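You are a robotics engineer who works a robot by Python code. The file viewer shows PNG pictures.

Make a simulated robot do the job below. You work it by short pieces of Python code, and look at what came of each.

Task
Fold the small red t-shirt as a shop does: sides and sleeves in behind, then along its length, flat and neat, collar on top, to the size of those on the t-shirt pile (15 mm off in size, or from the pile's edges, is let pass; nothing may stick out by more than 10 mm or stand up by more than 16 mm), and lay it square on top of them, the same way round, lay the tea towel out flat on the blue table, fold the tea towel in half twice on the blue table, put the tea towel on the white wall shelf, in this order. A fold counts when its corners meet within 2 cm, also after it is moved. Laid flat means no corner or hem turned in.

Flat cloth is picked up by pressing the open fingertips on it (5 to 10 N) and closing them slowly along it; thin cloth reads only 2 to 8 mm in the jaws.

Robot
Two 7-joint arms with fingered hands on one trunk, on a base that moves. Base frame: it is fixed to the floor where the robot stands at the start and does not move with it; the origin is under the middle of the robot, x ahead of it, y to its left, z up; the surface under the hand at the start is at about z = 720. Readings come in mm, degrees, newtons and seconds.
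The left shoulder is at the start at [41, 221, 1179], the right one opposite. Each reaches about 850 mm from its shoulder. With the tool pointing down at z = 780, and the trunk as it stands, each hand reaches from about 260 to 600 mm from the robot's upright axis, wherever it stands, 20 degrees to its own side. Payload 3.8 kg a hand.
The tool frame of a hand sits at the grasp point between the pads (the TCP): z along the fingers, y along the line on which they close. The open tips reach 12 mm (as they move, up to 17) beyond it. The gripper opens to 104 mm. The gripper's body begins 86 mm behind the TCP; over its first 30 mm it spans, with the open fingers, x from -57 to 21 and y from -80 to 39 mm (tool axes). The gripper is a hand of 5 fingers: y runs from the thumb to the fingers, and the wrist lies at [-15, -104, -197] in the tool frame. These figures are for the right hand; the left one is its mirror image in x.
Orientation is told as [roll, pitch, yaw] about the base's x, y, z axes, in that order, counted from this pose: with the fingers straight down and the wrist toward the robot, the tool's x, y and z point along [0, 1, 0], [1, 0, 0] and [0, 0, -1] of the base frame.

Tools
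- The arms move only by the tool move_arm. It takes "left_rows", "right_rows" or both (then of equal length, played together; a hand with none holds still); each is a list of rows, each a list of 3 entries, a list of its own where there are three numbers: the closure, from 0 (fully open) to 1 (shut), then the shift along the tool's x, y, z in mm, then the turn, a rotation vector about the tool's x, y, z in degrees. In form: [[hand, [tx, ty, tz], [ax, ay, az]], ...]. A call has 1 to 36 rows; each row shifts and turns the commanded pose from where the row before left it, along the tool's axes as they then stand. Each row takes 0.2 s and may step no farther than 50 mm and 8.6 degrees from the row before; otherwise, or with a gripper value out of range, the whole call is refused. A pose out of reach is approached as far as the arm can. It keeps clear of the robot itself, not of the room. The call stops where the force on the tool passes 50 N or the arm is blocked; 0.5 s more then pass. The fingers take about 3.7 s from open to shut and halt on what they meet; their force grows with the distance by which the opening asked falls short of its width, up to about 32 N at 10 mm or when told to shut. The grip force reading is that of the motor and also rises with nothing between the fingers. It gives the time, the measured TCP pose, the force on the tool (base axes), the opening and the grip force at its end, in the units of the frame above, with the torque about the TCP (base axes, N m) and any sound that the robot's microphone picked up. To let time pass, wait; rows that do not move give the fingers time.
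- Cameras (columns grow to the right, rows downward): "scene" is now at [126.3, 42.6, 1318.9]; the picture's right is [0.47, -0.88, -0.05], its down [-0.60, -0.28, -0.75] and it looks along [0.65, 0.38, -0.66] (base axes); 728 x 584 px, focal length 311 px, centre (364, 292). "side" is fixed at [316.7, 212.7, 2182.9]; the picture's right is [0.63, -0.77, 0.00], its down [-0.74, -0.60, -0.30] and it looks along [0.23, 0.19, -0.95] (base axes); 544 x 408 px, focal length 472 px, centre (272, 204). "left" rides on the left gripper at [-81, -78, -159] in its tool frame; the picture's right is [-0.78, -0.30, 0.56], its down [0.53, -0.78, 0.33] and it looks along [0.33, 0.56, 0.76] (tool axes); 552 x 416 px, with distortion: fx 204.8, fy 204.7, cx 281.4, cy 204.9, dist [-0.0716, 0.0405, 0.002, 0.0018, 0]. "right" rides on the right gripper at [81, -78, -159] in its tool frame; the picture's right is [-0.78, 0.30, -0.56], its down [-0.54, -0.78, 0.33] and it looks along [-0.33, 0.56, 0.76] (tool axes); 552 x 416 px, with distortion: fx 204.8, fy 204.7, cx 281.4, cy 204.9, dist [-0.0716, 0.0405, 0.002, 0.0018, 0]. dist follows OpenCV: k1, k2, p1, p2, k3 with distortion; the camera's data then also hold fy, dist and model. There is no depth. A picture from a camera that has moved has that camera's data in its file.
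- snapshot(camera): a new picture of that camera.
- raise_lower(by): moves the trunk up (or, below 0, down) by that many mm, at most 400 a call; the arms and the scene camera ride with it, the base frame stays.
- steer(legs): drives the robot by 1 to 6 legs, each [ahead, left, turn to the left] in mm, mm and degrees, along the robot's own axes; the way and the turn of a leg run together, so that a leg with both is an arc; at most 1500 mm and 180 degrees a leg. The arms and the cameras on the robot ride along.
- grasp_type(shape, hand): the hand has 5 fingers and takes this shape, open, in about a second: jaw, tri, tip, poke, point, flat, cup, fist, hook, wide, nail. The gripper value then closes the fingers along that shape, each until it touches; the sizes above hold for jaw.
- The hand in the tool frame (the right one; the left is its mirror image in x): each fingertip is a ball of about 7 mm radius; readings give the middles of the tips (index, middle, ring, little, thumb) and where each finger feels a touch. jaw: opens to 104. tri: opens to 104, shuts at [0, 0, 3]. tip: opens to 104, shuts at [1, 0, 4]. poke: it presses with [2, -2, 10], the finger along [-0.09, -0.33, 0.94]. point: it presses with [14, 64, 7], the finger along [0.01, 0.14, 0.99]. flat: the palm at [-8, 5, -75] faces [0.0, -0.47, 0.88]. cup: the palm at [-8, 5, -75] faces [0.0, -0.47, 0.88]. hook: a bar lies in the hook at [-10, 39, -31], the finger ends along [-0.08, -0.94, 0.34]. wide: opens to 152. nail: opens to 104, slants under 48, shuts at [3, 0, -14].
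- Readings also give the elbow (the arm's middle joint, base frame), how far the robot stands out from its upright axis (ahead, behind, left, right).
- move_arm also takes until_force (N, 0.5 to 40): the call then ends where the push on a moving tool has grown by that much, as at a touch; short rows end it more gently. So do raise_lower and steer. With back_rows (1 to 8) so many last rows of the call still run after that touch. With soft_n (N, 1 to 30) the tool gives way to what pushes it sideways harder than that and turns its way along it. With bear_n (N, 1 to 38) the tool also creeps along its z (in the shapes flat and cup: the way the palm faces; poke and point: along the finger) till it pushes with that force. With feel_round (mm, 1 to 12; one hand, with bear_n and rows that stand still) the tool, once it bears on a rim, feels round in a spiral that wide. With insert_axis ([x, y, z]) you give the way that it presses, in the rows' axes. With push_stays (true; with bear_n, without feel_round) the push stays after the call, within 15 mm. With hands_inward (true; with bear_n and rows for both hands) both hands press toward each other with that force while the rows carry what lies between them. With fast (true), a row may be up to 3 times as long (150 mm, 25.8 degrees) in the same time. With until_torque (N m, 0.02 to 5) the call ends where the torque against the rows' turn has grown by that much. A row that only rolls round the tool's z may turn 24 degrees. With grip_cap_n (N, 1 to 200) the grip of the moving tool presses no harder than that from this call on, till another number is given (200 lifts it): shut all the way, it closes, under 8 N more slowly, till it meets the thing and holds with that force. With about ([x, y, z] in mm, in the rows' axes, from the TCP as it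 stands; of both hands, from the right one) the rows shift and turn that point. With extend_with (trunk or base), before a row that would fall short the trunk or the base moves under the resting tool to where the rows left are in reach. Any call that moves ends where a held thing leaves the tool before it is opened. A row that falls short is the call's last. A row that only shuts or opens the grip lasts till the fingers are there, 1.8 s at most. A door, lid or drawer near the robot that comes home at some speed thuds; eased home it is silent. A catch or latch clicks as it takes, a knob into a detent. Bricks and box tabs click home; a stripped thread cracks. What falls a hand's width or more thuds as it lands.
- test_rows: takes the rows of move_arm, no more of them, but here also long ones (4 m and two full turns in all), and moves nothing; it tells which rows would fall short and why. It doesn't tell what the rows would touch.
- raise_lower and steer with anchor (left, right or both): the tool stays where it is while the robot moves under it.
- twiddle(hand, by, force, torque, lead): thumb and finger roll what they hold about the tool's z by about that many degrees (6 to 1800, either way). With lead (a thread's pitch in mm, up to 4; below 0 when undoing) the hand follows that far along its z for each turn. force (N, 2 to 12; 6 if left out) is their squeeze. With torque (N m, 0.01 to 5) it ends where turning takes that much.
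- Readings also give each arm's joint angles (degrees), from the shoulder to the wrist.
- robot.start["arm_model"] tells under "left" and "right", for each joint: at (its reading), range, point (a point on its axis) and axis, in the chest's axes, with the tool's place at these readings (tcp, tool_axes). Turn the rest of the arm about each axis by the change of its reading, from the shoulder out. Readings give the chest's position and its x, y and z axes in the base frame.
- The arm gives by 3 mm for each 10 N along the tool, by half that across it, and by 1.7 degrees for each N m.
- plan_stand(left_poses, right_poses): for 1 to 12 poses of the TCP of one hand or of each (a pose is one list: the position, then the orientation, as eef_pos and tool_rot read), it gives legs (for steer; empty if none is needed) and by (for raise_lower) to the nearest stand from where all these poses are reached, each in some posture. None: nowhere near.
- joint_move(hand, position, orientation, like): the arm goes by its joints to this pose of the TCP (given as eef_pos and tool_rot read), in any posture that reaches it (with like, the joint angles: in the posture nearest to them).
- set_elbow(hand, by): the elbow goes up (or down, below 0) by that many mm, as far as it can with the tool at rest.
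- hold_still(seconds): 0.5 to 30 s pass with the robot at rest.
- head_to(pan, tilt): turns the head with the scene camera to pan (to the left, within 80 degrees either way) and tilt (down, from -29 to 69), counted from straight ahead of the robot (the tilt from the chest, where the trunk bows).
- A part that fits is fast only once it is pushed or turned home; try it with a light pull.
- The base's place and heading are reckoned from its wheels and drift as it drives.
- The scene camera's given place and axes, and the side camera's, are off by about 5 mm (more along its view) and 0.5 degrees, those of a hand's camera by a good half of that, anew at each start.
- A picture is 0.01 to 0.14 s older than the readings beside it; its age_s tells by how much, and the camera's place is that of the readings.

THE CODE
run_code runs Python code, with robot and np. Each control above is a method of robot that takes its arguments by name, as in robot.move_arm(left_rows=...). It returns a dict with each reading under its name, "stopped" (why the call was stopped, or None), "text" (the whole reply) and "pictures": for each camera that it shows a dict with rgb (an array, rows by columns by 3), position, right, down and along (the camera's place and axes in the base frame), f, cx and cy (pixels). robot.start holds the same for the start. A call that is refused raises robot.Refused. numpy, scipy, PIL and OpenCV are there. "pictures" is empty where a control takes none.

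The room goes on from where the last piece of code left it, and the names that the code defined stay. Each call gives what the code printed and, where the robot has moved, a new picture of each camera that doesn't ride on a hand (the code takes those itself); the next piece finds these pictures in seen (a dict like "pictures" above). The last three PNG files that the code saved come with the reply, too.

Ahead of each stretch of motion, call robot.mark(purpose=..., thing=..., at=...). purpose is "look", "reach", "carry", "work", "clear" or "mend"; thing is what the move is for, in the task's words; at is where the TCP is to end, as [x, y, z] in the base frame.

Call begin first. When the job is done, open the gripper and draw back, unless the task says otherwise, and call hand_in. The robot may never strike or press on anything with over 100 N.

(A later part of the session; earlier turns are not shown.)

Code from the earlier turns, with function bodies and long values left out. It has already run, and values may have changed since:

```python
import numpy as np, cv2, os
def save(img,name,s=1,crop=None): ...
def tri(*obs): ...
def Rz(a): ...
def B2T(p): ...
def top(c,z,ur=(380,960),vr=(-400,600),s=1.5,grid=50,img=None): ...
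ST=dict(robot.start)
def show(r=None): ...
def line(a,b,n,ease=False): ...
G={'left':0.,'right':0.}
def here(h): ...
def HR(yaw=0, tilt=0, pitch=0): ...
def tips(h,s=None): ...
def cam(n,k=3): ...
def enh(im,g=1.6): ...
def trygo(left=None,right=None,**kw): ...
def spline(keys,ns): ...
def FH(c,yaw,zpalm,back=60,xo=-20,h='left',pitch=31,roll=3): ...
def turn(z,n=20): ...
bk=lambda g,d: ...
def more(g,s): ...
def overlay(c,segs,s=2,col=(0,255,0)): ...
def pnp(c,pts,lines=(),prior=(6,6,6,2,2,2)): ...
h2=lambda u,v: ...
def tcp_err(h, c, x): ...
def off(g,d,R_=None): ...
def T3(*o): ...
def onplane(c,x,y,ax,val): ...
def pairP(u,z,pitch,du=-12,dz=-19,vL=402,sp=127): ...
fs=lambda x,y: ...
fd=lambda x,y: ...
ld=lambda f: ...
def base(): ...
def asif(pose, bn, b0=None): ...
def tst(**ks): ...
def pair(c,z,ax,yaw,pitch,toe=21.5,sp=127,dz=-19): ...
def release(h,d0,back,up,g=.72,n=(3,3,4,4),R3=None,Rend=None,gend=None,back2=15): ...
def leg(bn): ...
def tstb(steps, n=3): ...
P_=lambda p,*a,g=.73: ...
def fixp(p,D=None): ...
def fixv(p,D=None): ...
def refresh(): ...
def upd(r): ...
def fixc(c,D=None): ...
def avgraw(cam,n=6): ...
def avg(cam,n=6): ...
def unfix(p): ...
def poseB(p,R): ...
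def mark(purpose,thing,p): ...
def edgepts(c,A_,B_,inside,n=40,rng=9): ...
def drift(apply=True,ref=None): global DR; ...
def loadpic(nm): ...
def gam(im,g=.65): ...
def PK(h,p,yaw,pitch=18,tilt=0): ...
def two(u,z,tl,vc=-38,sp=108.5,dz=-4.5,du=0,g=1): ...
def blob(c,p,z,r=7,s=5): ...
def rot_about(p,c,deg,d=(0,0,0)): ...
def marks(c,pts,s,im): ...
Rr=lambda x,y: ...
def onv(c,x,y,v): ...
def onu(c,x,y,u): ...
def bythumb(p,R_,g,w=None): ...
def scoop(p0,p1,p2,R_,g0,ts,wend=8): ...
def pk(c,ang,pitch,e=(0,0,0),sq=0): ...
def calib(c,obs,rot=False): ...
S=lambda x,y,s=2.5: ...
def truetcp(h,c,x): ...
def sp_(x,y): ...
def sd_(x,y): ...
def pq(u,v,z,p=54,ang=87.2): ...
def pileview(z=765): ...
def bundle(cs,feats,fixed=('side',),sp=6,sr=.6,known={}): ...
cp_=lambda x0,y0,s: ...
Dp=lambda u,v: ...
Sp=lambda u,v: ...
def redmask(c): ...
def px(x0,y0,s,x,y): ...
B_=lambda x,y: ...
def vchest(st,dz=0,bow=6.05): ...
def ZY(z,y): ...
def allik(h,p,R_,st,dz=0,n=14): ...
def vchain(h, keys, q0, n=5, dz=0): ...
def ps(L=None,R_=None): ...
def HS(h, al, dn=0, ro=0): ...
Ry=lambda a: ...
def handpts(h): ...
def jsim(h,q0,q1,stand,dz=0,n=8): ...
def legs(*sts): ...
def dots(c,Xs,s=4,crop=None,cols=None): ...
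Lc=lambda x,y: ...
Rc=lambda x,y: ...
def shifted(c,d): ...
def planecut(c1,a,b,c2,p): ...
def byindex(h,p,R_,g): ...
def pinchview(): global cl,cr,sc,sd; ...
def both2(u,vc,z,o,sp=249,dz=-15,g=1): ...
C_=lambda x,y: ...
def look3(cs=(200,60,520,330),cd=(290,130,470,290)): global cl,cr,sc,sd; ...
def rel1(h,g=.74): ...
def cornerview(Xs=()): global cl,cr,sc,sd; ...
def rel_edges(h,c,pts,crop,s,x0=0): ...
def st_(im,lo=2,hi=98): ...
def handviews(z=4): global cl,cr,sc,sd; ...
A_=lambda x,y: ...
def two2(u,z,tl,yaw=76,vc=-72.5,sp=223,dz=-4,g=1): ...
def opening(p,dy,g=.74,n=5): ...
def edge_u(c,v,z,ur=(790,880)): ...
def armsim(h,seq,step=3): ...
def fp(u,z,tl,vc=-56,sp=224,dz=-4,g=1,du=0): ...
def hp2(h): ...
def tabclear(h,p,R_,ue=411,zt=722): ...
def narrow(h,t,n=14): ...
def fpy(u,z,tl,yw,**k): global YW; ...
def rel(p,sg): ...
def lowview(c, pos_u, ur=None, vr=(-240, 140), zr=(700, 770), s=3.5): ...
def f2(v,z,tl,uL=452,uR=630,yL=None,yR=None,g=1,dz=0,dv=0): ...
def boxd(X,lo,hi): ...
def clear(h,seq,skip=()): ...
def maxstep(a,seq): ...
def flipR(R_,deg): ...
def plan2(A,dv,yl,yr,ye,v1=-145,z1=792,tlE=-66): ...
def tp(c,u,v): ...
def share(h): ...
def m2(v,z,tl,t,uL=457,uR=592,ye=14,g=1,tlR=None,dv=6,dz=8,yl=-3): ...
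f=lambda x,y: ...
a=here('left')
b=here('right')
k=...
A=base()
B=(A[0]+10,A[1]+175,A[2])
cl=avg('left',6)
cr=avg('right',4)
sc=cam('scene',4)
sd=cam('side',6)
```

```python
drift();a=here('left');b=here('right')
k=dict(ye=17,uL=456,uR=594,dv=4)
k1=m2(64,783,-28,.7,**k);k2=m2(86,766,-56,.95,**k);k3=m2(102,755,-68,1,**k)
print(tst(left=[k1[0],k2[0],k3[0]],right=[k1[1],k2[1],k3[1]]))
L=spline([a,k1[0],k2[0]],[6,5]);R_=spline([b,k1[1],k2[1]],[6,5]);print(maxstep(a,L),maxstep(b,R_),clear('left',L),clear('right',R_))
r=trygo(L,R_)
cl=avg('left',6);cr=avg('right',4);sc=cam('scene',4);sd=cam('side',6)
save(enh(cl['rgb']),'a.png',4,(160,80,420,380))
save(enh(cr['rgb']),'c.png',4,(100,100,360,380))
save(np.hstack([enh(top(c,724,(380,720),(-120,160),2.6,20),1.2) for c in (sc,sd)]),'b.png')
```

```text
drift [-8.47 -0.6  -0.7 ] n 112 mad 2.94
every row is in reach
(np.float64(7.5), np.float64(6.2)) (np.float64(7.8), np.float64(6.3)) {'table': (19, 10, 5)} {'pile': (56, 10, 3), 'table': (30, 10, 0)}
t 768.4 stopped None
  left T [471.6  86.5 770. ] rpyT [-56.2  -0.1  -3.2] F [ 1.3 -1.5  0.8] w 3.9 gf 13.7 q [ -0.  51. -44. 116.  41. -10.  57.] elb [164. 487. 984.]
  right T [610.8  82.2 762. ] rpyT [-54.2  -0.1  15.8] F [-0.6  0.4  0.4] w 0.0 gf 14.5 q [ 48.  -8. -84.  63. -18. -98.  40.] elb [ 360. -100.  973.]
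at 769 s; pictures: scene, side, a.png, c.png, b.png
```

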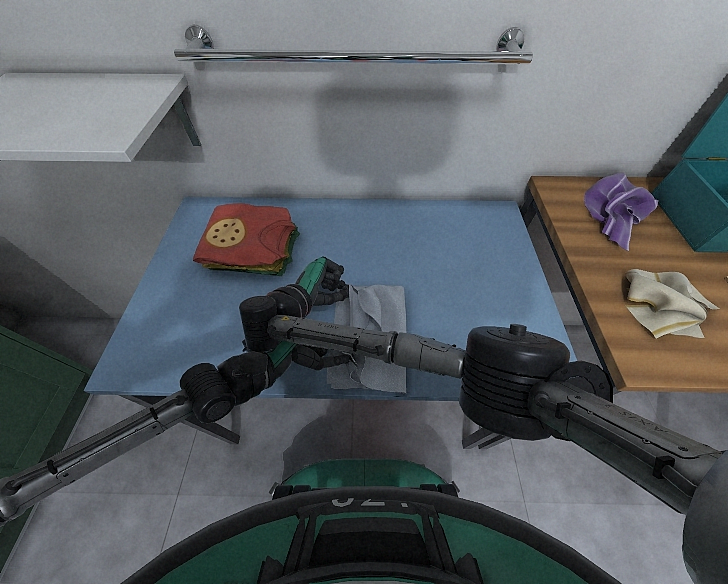

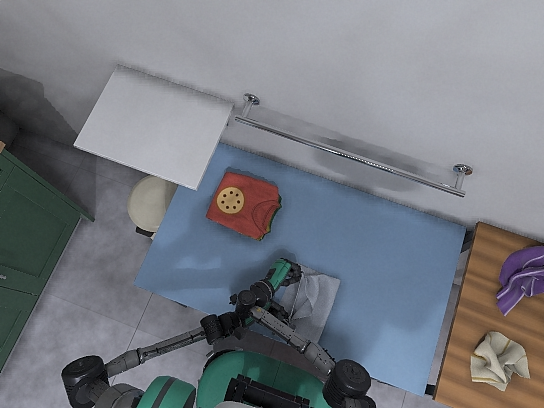

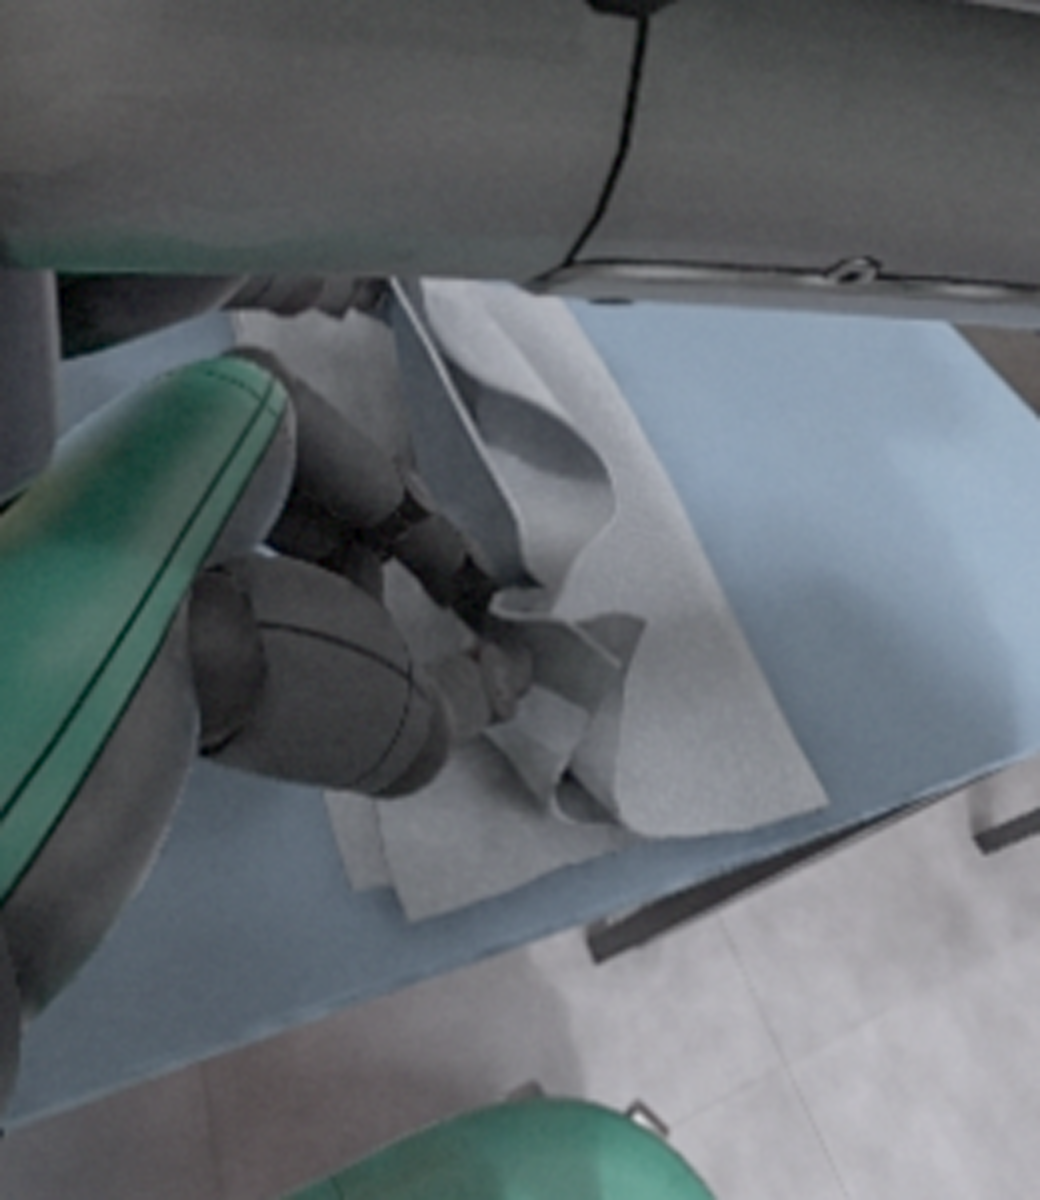

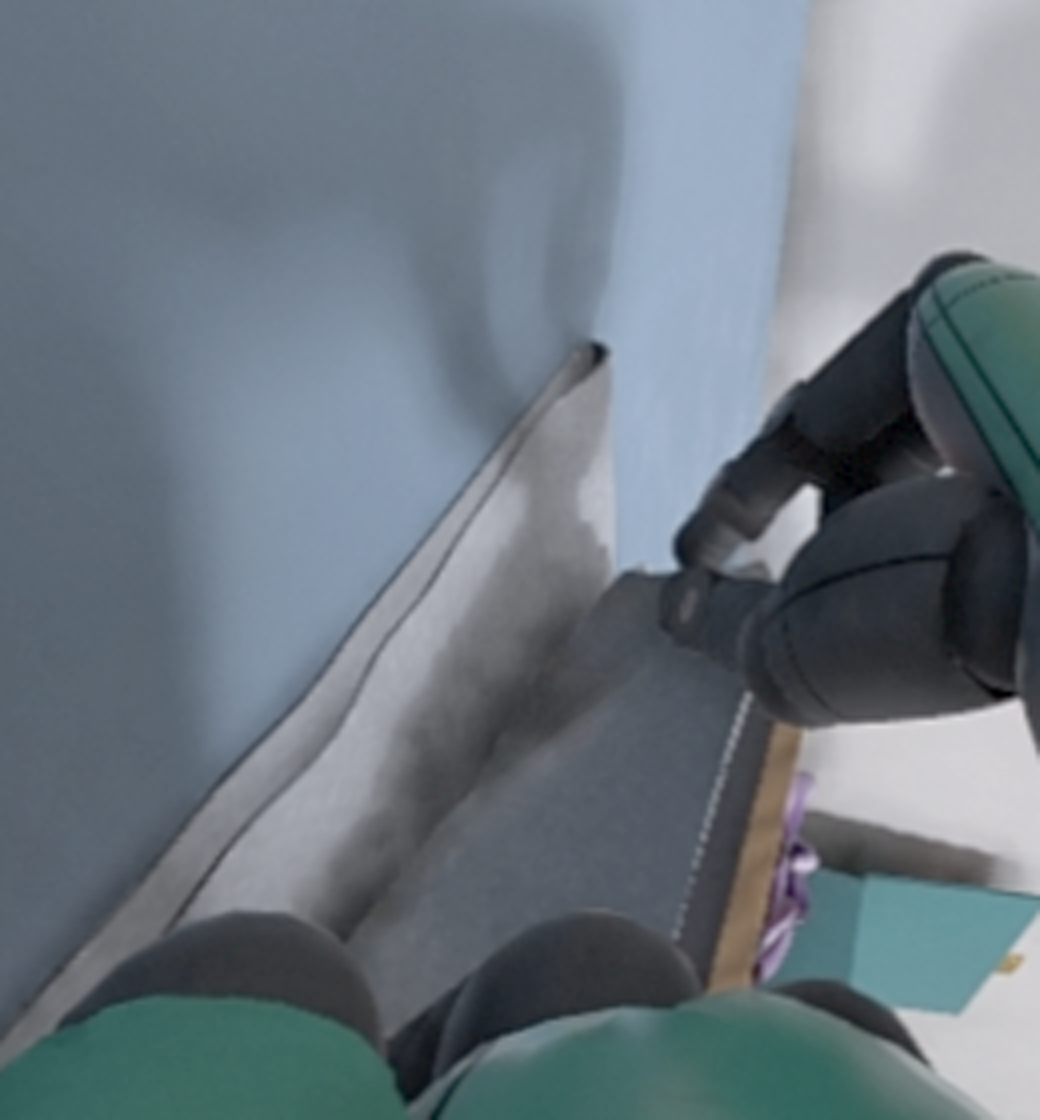

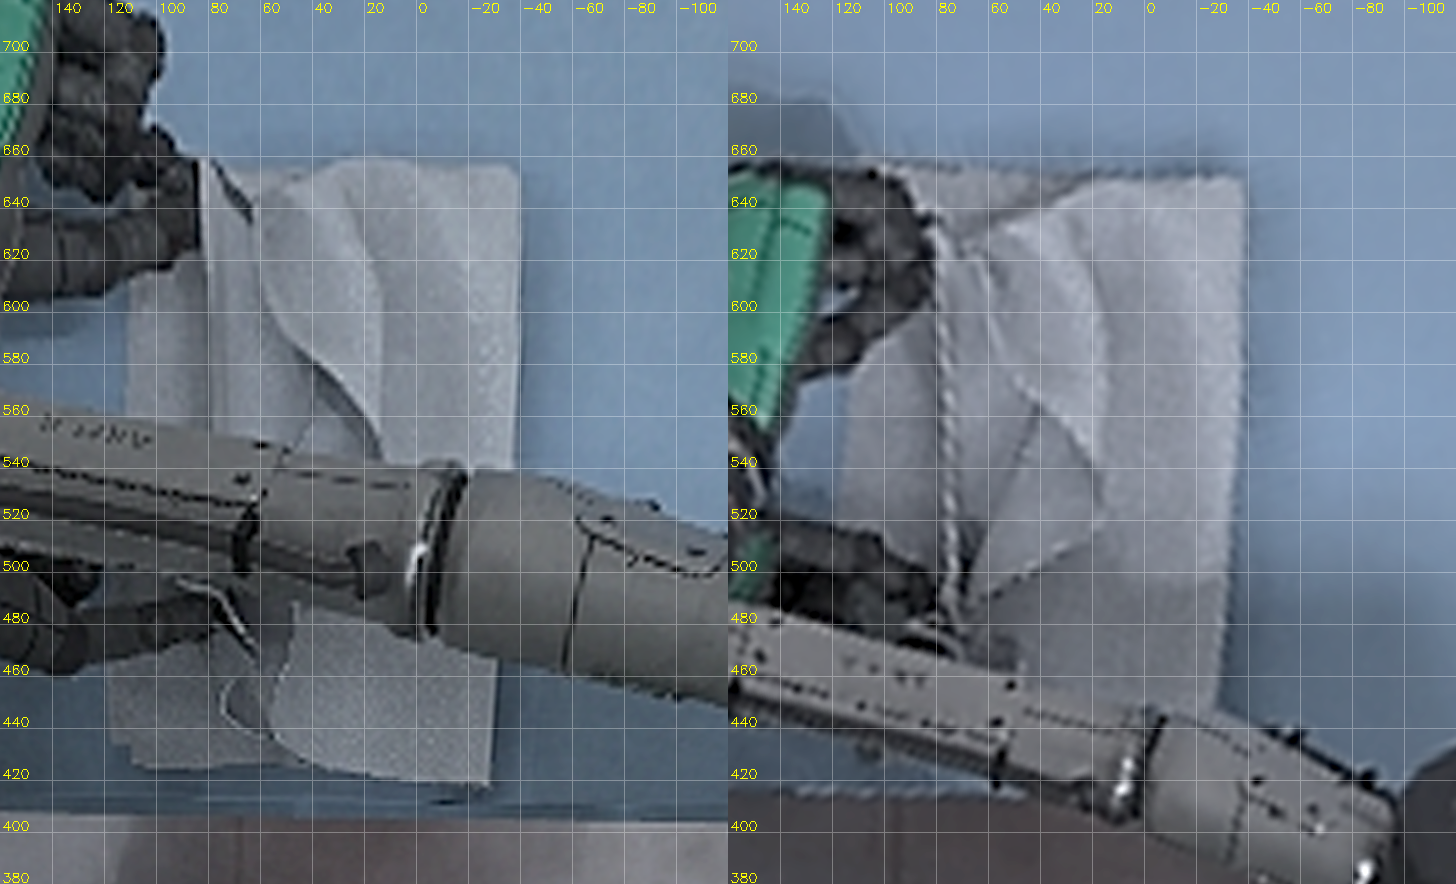

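```python
a=here('left');b=here('right')
k=dict(ye=17,uL=454,uR=593,dv=3)
k3=m2(101,755,-68,1,**k)
L=line(a,k3[0],4);R_=line(b,k3[1],4);print(maxstep(a,L),maxstep(b,R_),clear('left',L),clear('right',R_))
r=trygo(L,R_,until_force=5)
cl=avg('left',6);cr=avg('right',4);sc=cam('scene',4);sd=cam('side',6)
save(enh(cl['rgb']),'a.png',5,(190,110,400,340))
save(enh(cr['rgb']),'c.png',4,(100,100,360,380))
save(np.hstack([enh(top(c,724,(380,720),(-120,160),2.6,20),1.2) for c in (sc,sd)]),'b.png')
```

```text
(np.float64(4.6), np.float64(3.0)) (np.float64(4.8), np.float64(2.1)) {'table': (-1, 3, 5)} {'pile': (44, 3, 3), 'table': (2, 3, 12)}
t 770.1 stopped None
  left T [470.9 101.8 759. ] rpyT [-67.5   0.2  -3. ] F [ 0.8 -2.   0.8] w 3.9 gf 14.4 q [ 20.  59. -71. 106.  48.  14.  66.] elb [ 216.  507. 1016.]
  right T [610.6  98.5 751. ] rpyT [-62.5   0.2  16.9] F [-0.7  0.5  0.5] w 0.0 gf 14.2 q [ 48. -18. -90.  46. -19. -96.  41.] elb [350. -53. 984.]
at 770 s; pictures: scene, side, a.png, c.png, b.png
```

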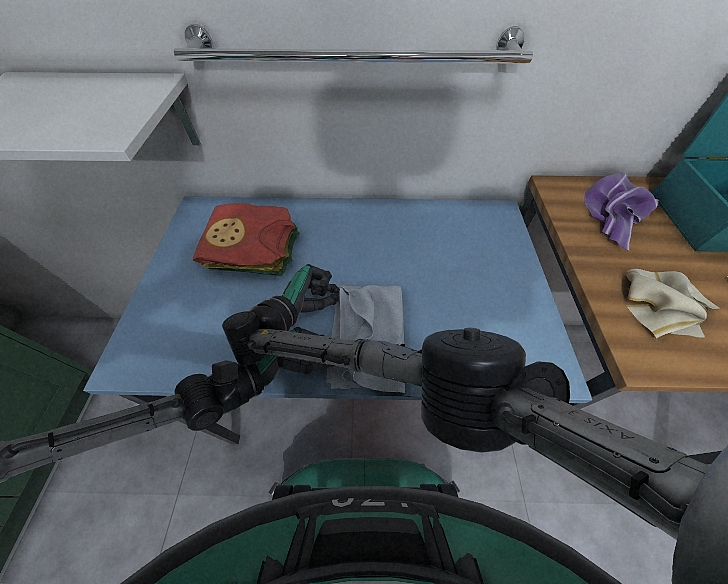

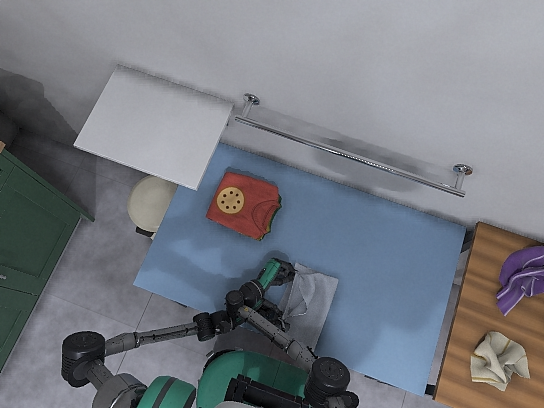

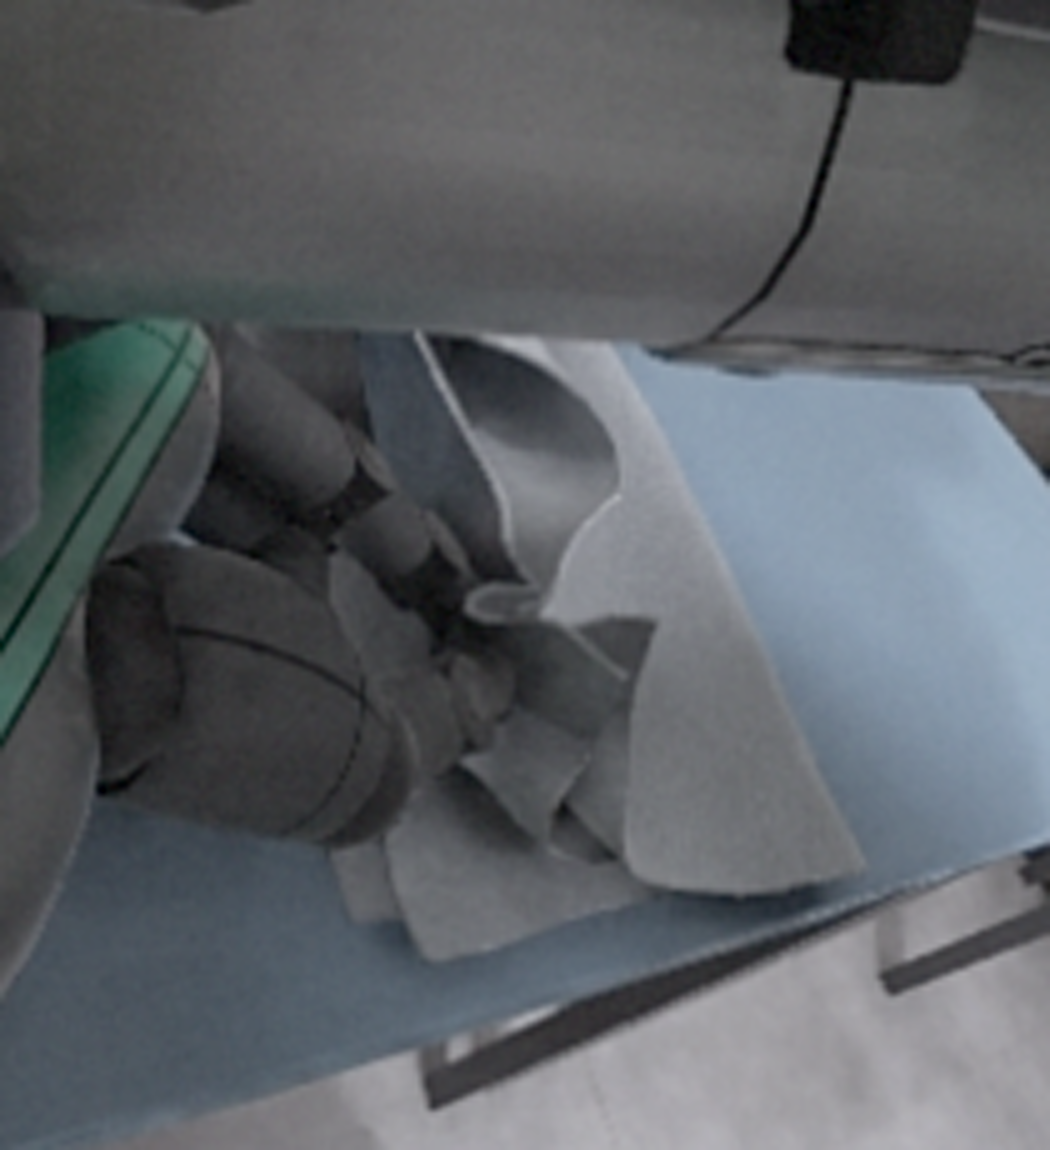

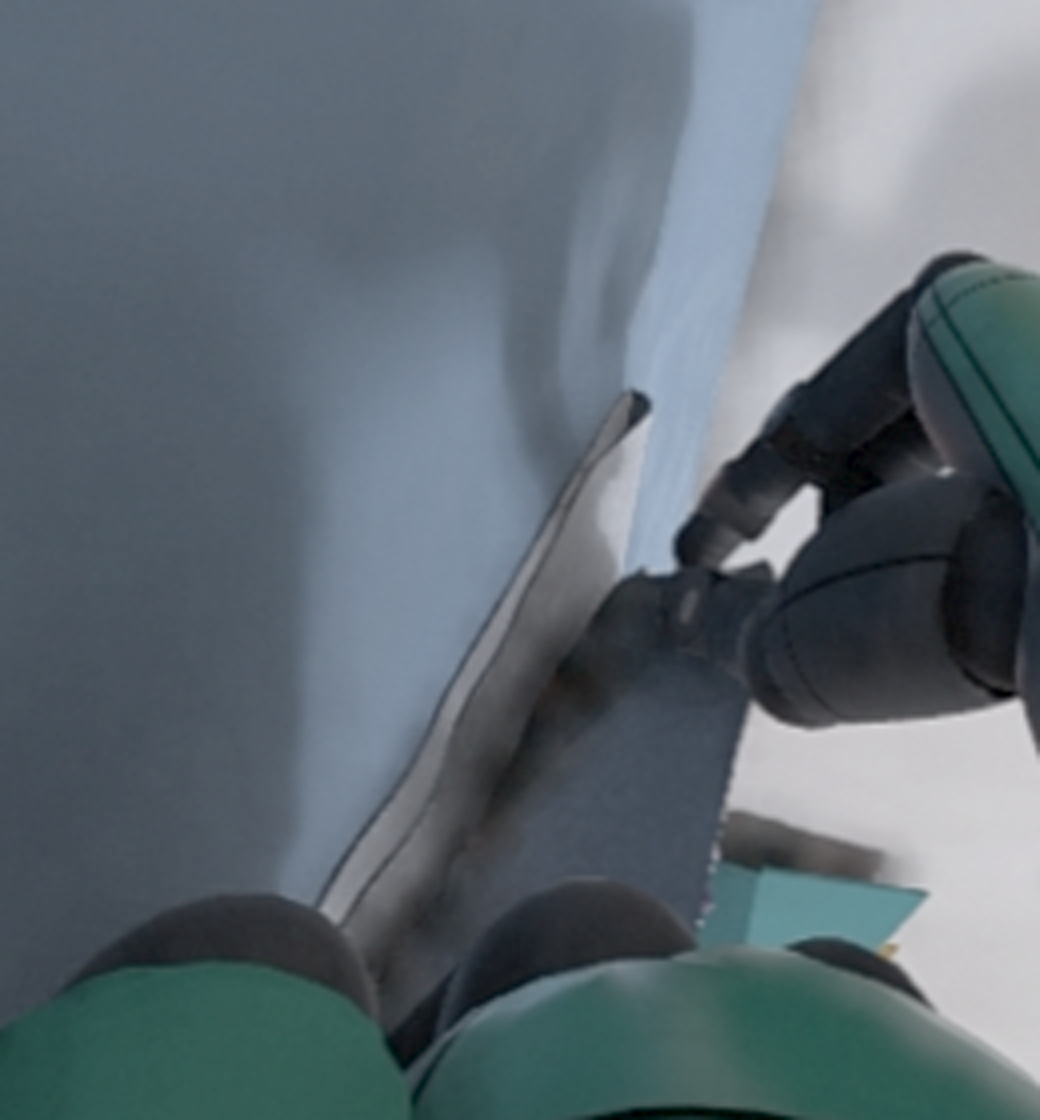

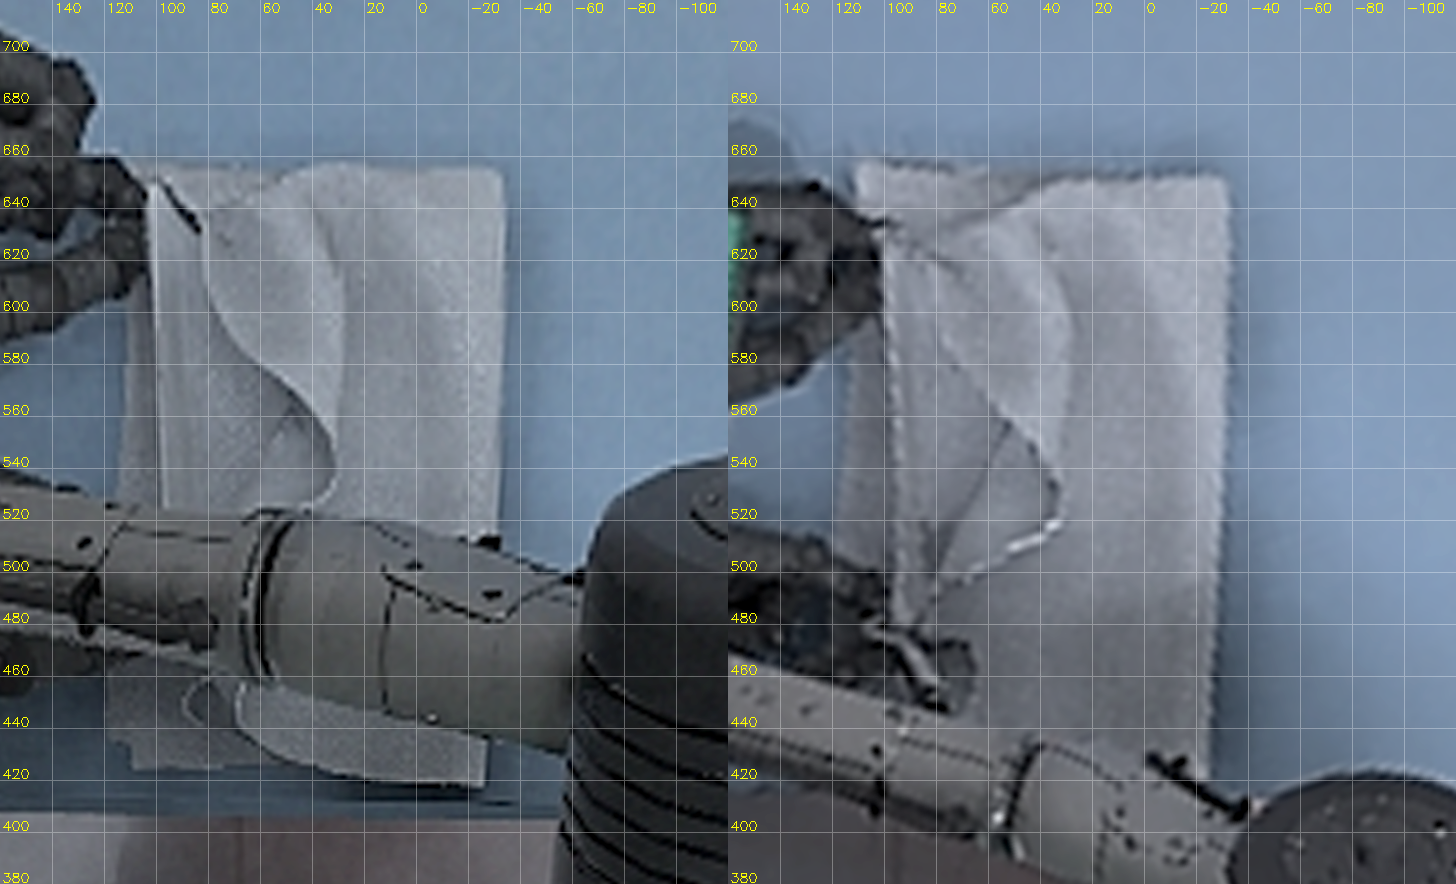

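```python
b=here('right')
o=[(b[0]+b[1][:,1]*2.2*(i+1)+np.array([0,.6,.8])*(i+1),b[1],g) for i,g in enumerate([.93,.88,.83,.78,.74])]
e1=(o[-1][0]+[2,12,18],HR(18,-55,0),.74);e2=P_([625,110,815],20,-30,0,g=.74)
R_=o+spline([o[-1],e1,e2],[3,5]);print(maxstep(b,R_),clear('right',R_))
mark('clear','tea towel: far end of the second fold',e2[0])
r=trygo(right=R_)
cl=avg('left',6);cr=avg('right',4);sc=cam('scene',4);sd=cam('side',6)
save(enh(cl['rgb']),'a.png',5,(190,110,400,340))
save(enh(cr['rgb']),'c.png',4,(100,100,400,416))
save(np.hstack([enh(top(c,724,(380,720),(-120,160),2.6,20),1.2) for c in (sc,sd)]),'b.png')
```

```text
(np.float64(10.4), np.float64(5.0)) {'pile': (27, 6, 3), 'table': (4, 0, 12)}
t 774.3 stopped None
  left T [470.7 101.5 759. ] rpyT [-67.5   0.2  -3. ] F [ 0.8 -1.9  0.8] w 3.9 gf 14.3 q [ 20.  59. -71. 106.  48.  14.  66.] elb [ 216.  506. 1016.]
  right T [619.9 107.8 814. ] rpyT [-30.3   0.   19.9] F [-0.1  0.1  0.4] w 23.0 gf 0.1 q [ 59.   5. -83.  85.   7. -92.  48.] elb [ 406. -164. 1010.]
at 774 s; pictures: scene, side, a.png, c.png, b.png
```

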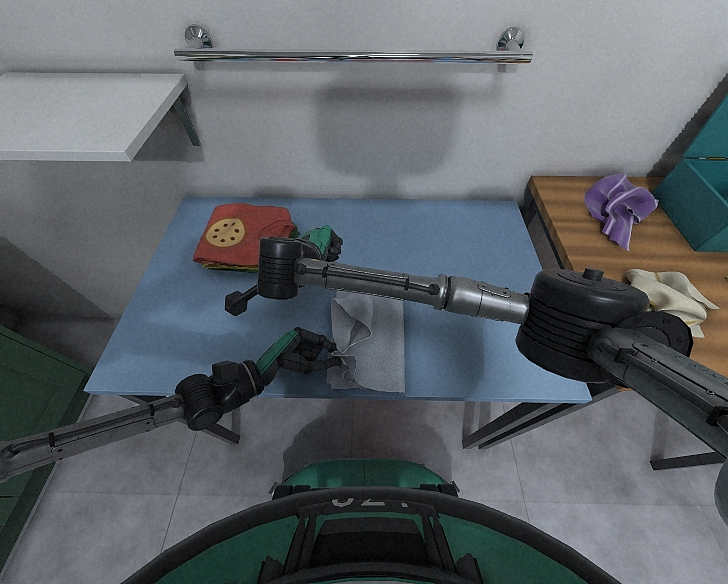

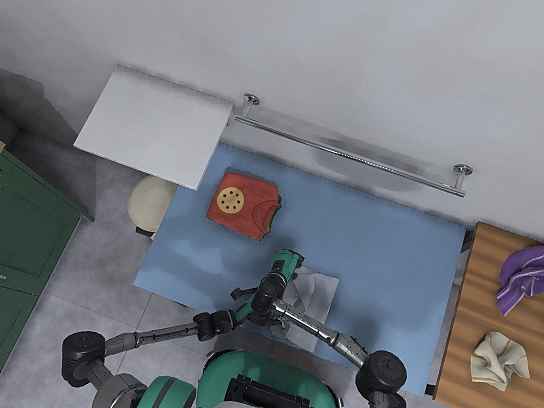

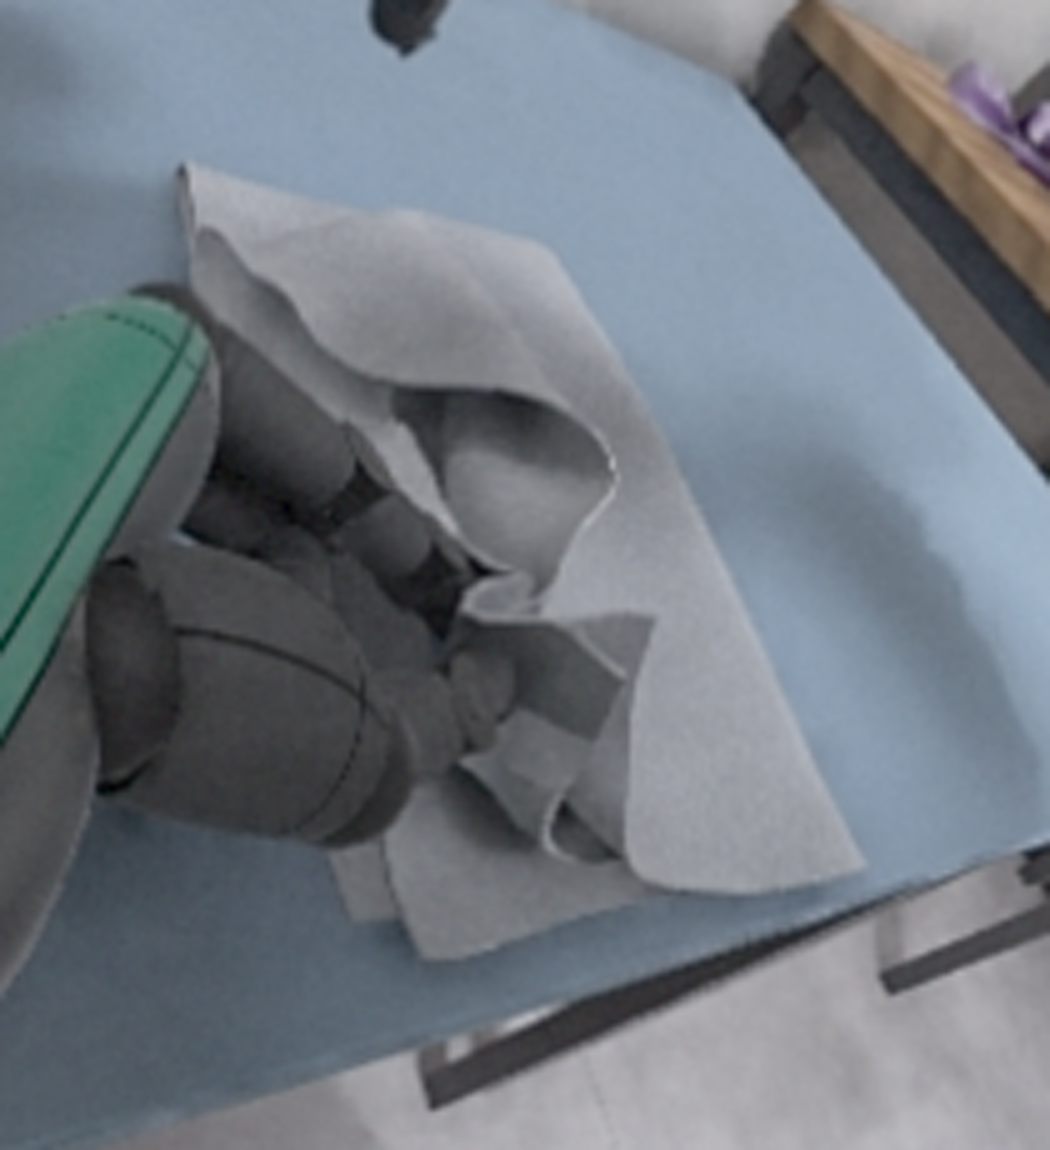

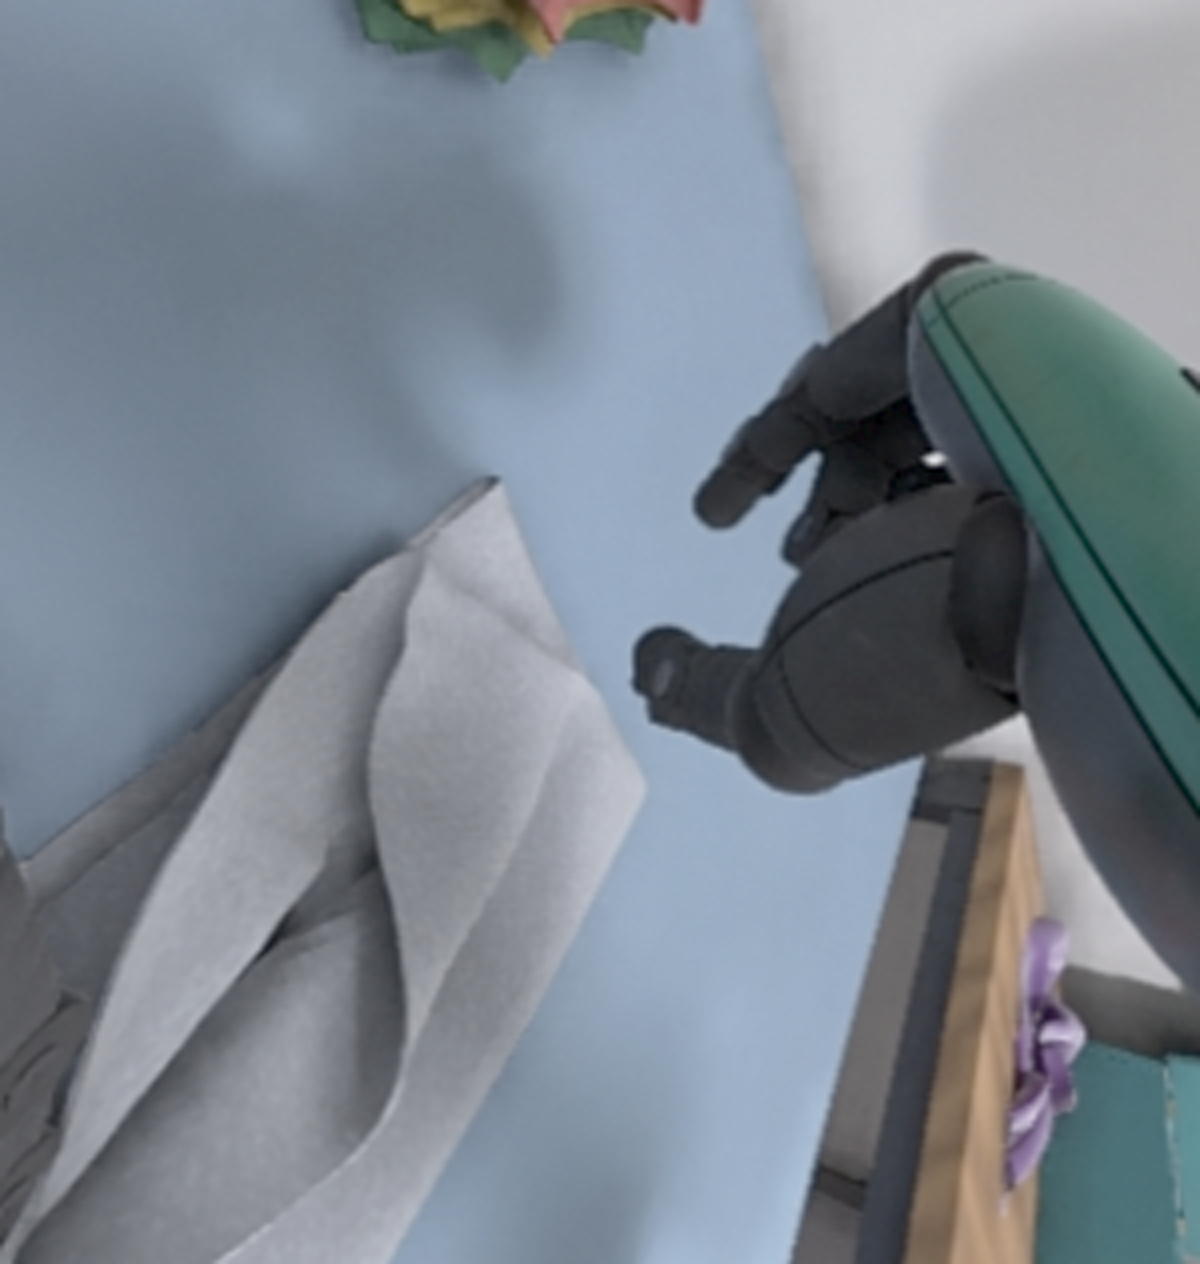

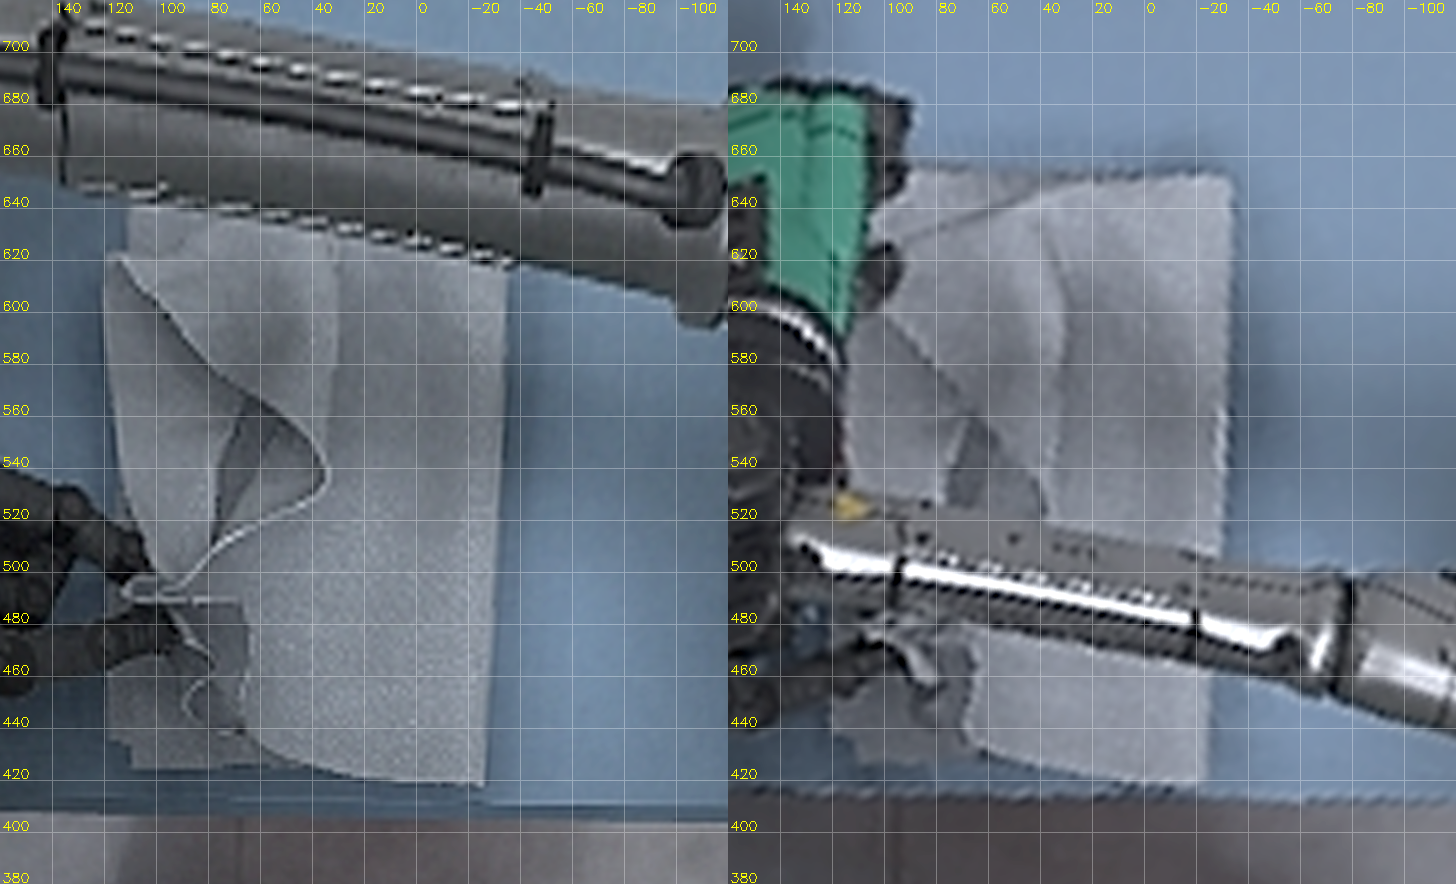

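```python
f=lambda x,y:px(190,110,5,x,y)
for n,p,s_ in [('outer corner',(655,618),(488,66)),('inner corner',(625,678),(465,78)),('outer hem bend',(630,860),(440,67)),('inner hem bend',(548,835),(450,88)),('pocket apex',(615,465),(538,35)),('pleat apex',(465,600),(492,113)),('far loop',(207,232),(622,115))]:
    X,e=tri((cl,*f(*p)),tp(sc,*s_));print(n,B2T(X).round(1),e)
print(tips('left')[[0,4]].round(1))
sc=cam('scene',12);save(enh(sc['rgb']),'a.png',9,(300,290,420,400))
```

```text
outer corner [469.   64.7 774.1] [1.5, 1.5]
inner corner [454.4  76.3 769. ] [5.8, 5.8]
outer hem bend [433.8  66.4 742.6] [0.1, 0.1]
inner hem bend [441.8  86.5 745.4] [0.7, 0.7]
pocket apex [520.   36.3 762.9] [1.4, 1.4]
pleat apex [474.6 108.2 771.5] [2.4, 2.4]
far loop [613.9 114.1 738.2] [1.1, 1.1]
[[479.4  96.7 758.6]
 [464.5 101.1 757.2]]
at 774 s; pictures: a.png
```

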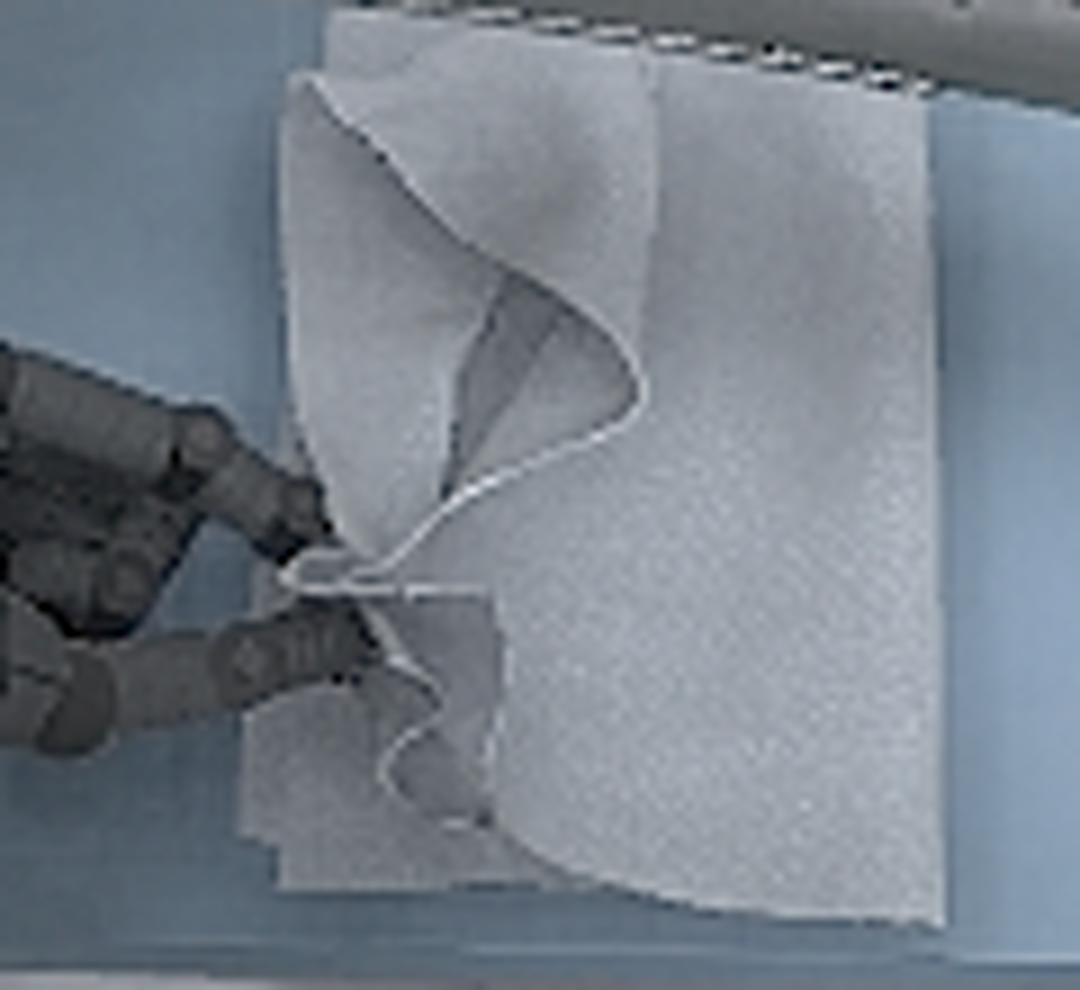

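```python
mark('work','tea towel: lay the near corners over',[456,46,752])
b=here('right')
r=trygo(right=spline([b,P_([520,25,815],40,-5,12,g=.74)],[7]),quiet=True)
upd(robot.grasp_type(shape='poke',hand='right'));G['right']=0.
print(np.array(ST['right_fingertips']))
b=here('right')
k=PK('right',[455,46,741],50,22)
R_=spline([b,PK('right',[462,30,775],48,20),k],[4,4]);print(maxstep(b,R_))
r=trygo(right=R_)
cl=avg('left',6);cr=avg('right',4);sc=cam('scene',4);sd=cam('side',6)
save(enh(cl['rgb']),'a.png',5,(190,110,400,340))
save(enh(cr['rgb']),'c.png',5,(160,120,380,340))
```

```text
[[  2.6   3.1   4.3]
 [ -8.4  -3.2 -42.4]
 [-25.3  -7.  -52.7]
 [-38.8  -9.1 -56.6]
 [ 13.2   0.  -36.9]]
(np.float64(20.5), np.float64(3.2))
t 779.8 stopped None
  left T [470.5 101.4 759. ] rpyT [-67.5   0.2  -3. ] F [ 0.7 -1.8  0.7] w 3.9 gf 14.6 q [ 20.  59. -71. 106.  48.  14.  66.] elb [ 216.  507. 1016.]
  right T [453.3  41.7 750.4] rpyT [  0.1 -22.   49.6] F [-0.3  0.2  0.6] w 0.0 gf 0.0 q [ 30.  54. -80. 123. -18. -27.  61.] elb [ 254. -391. 1008.]
at 780 s; pictures: scene, side, a.png, c.png
```

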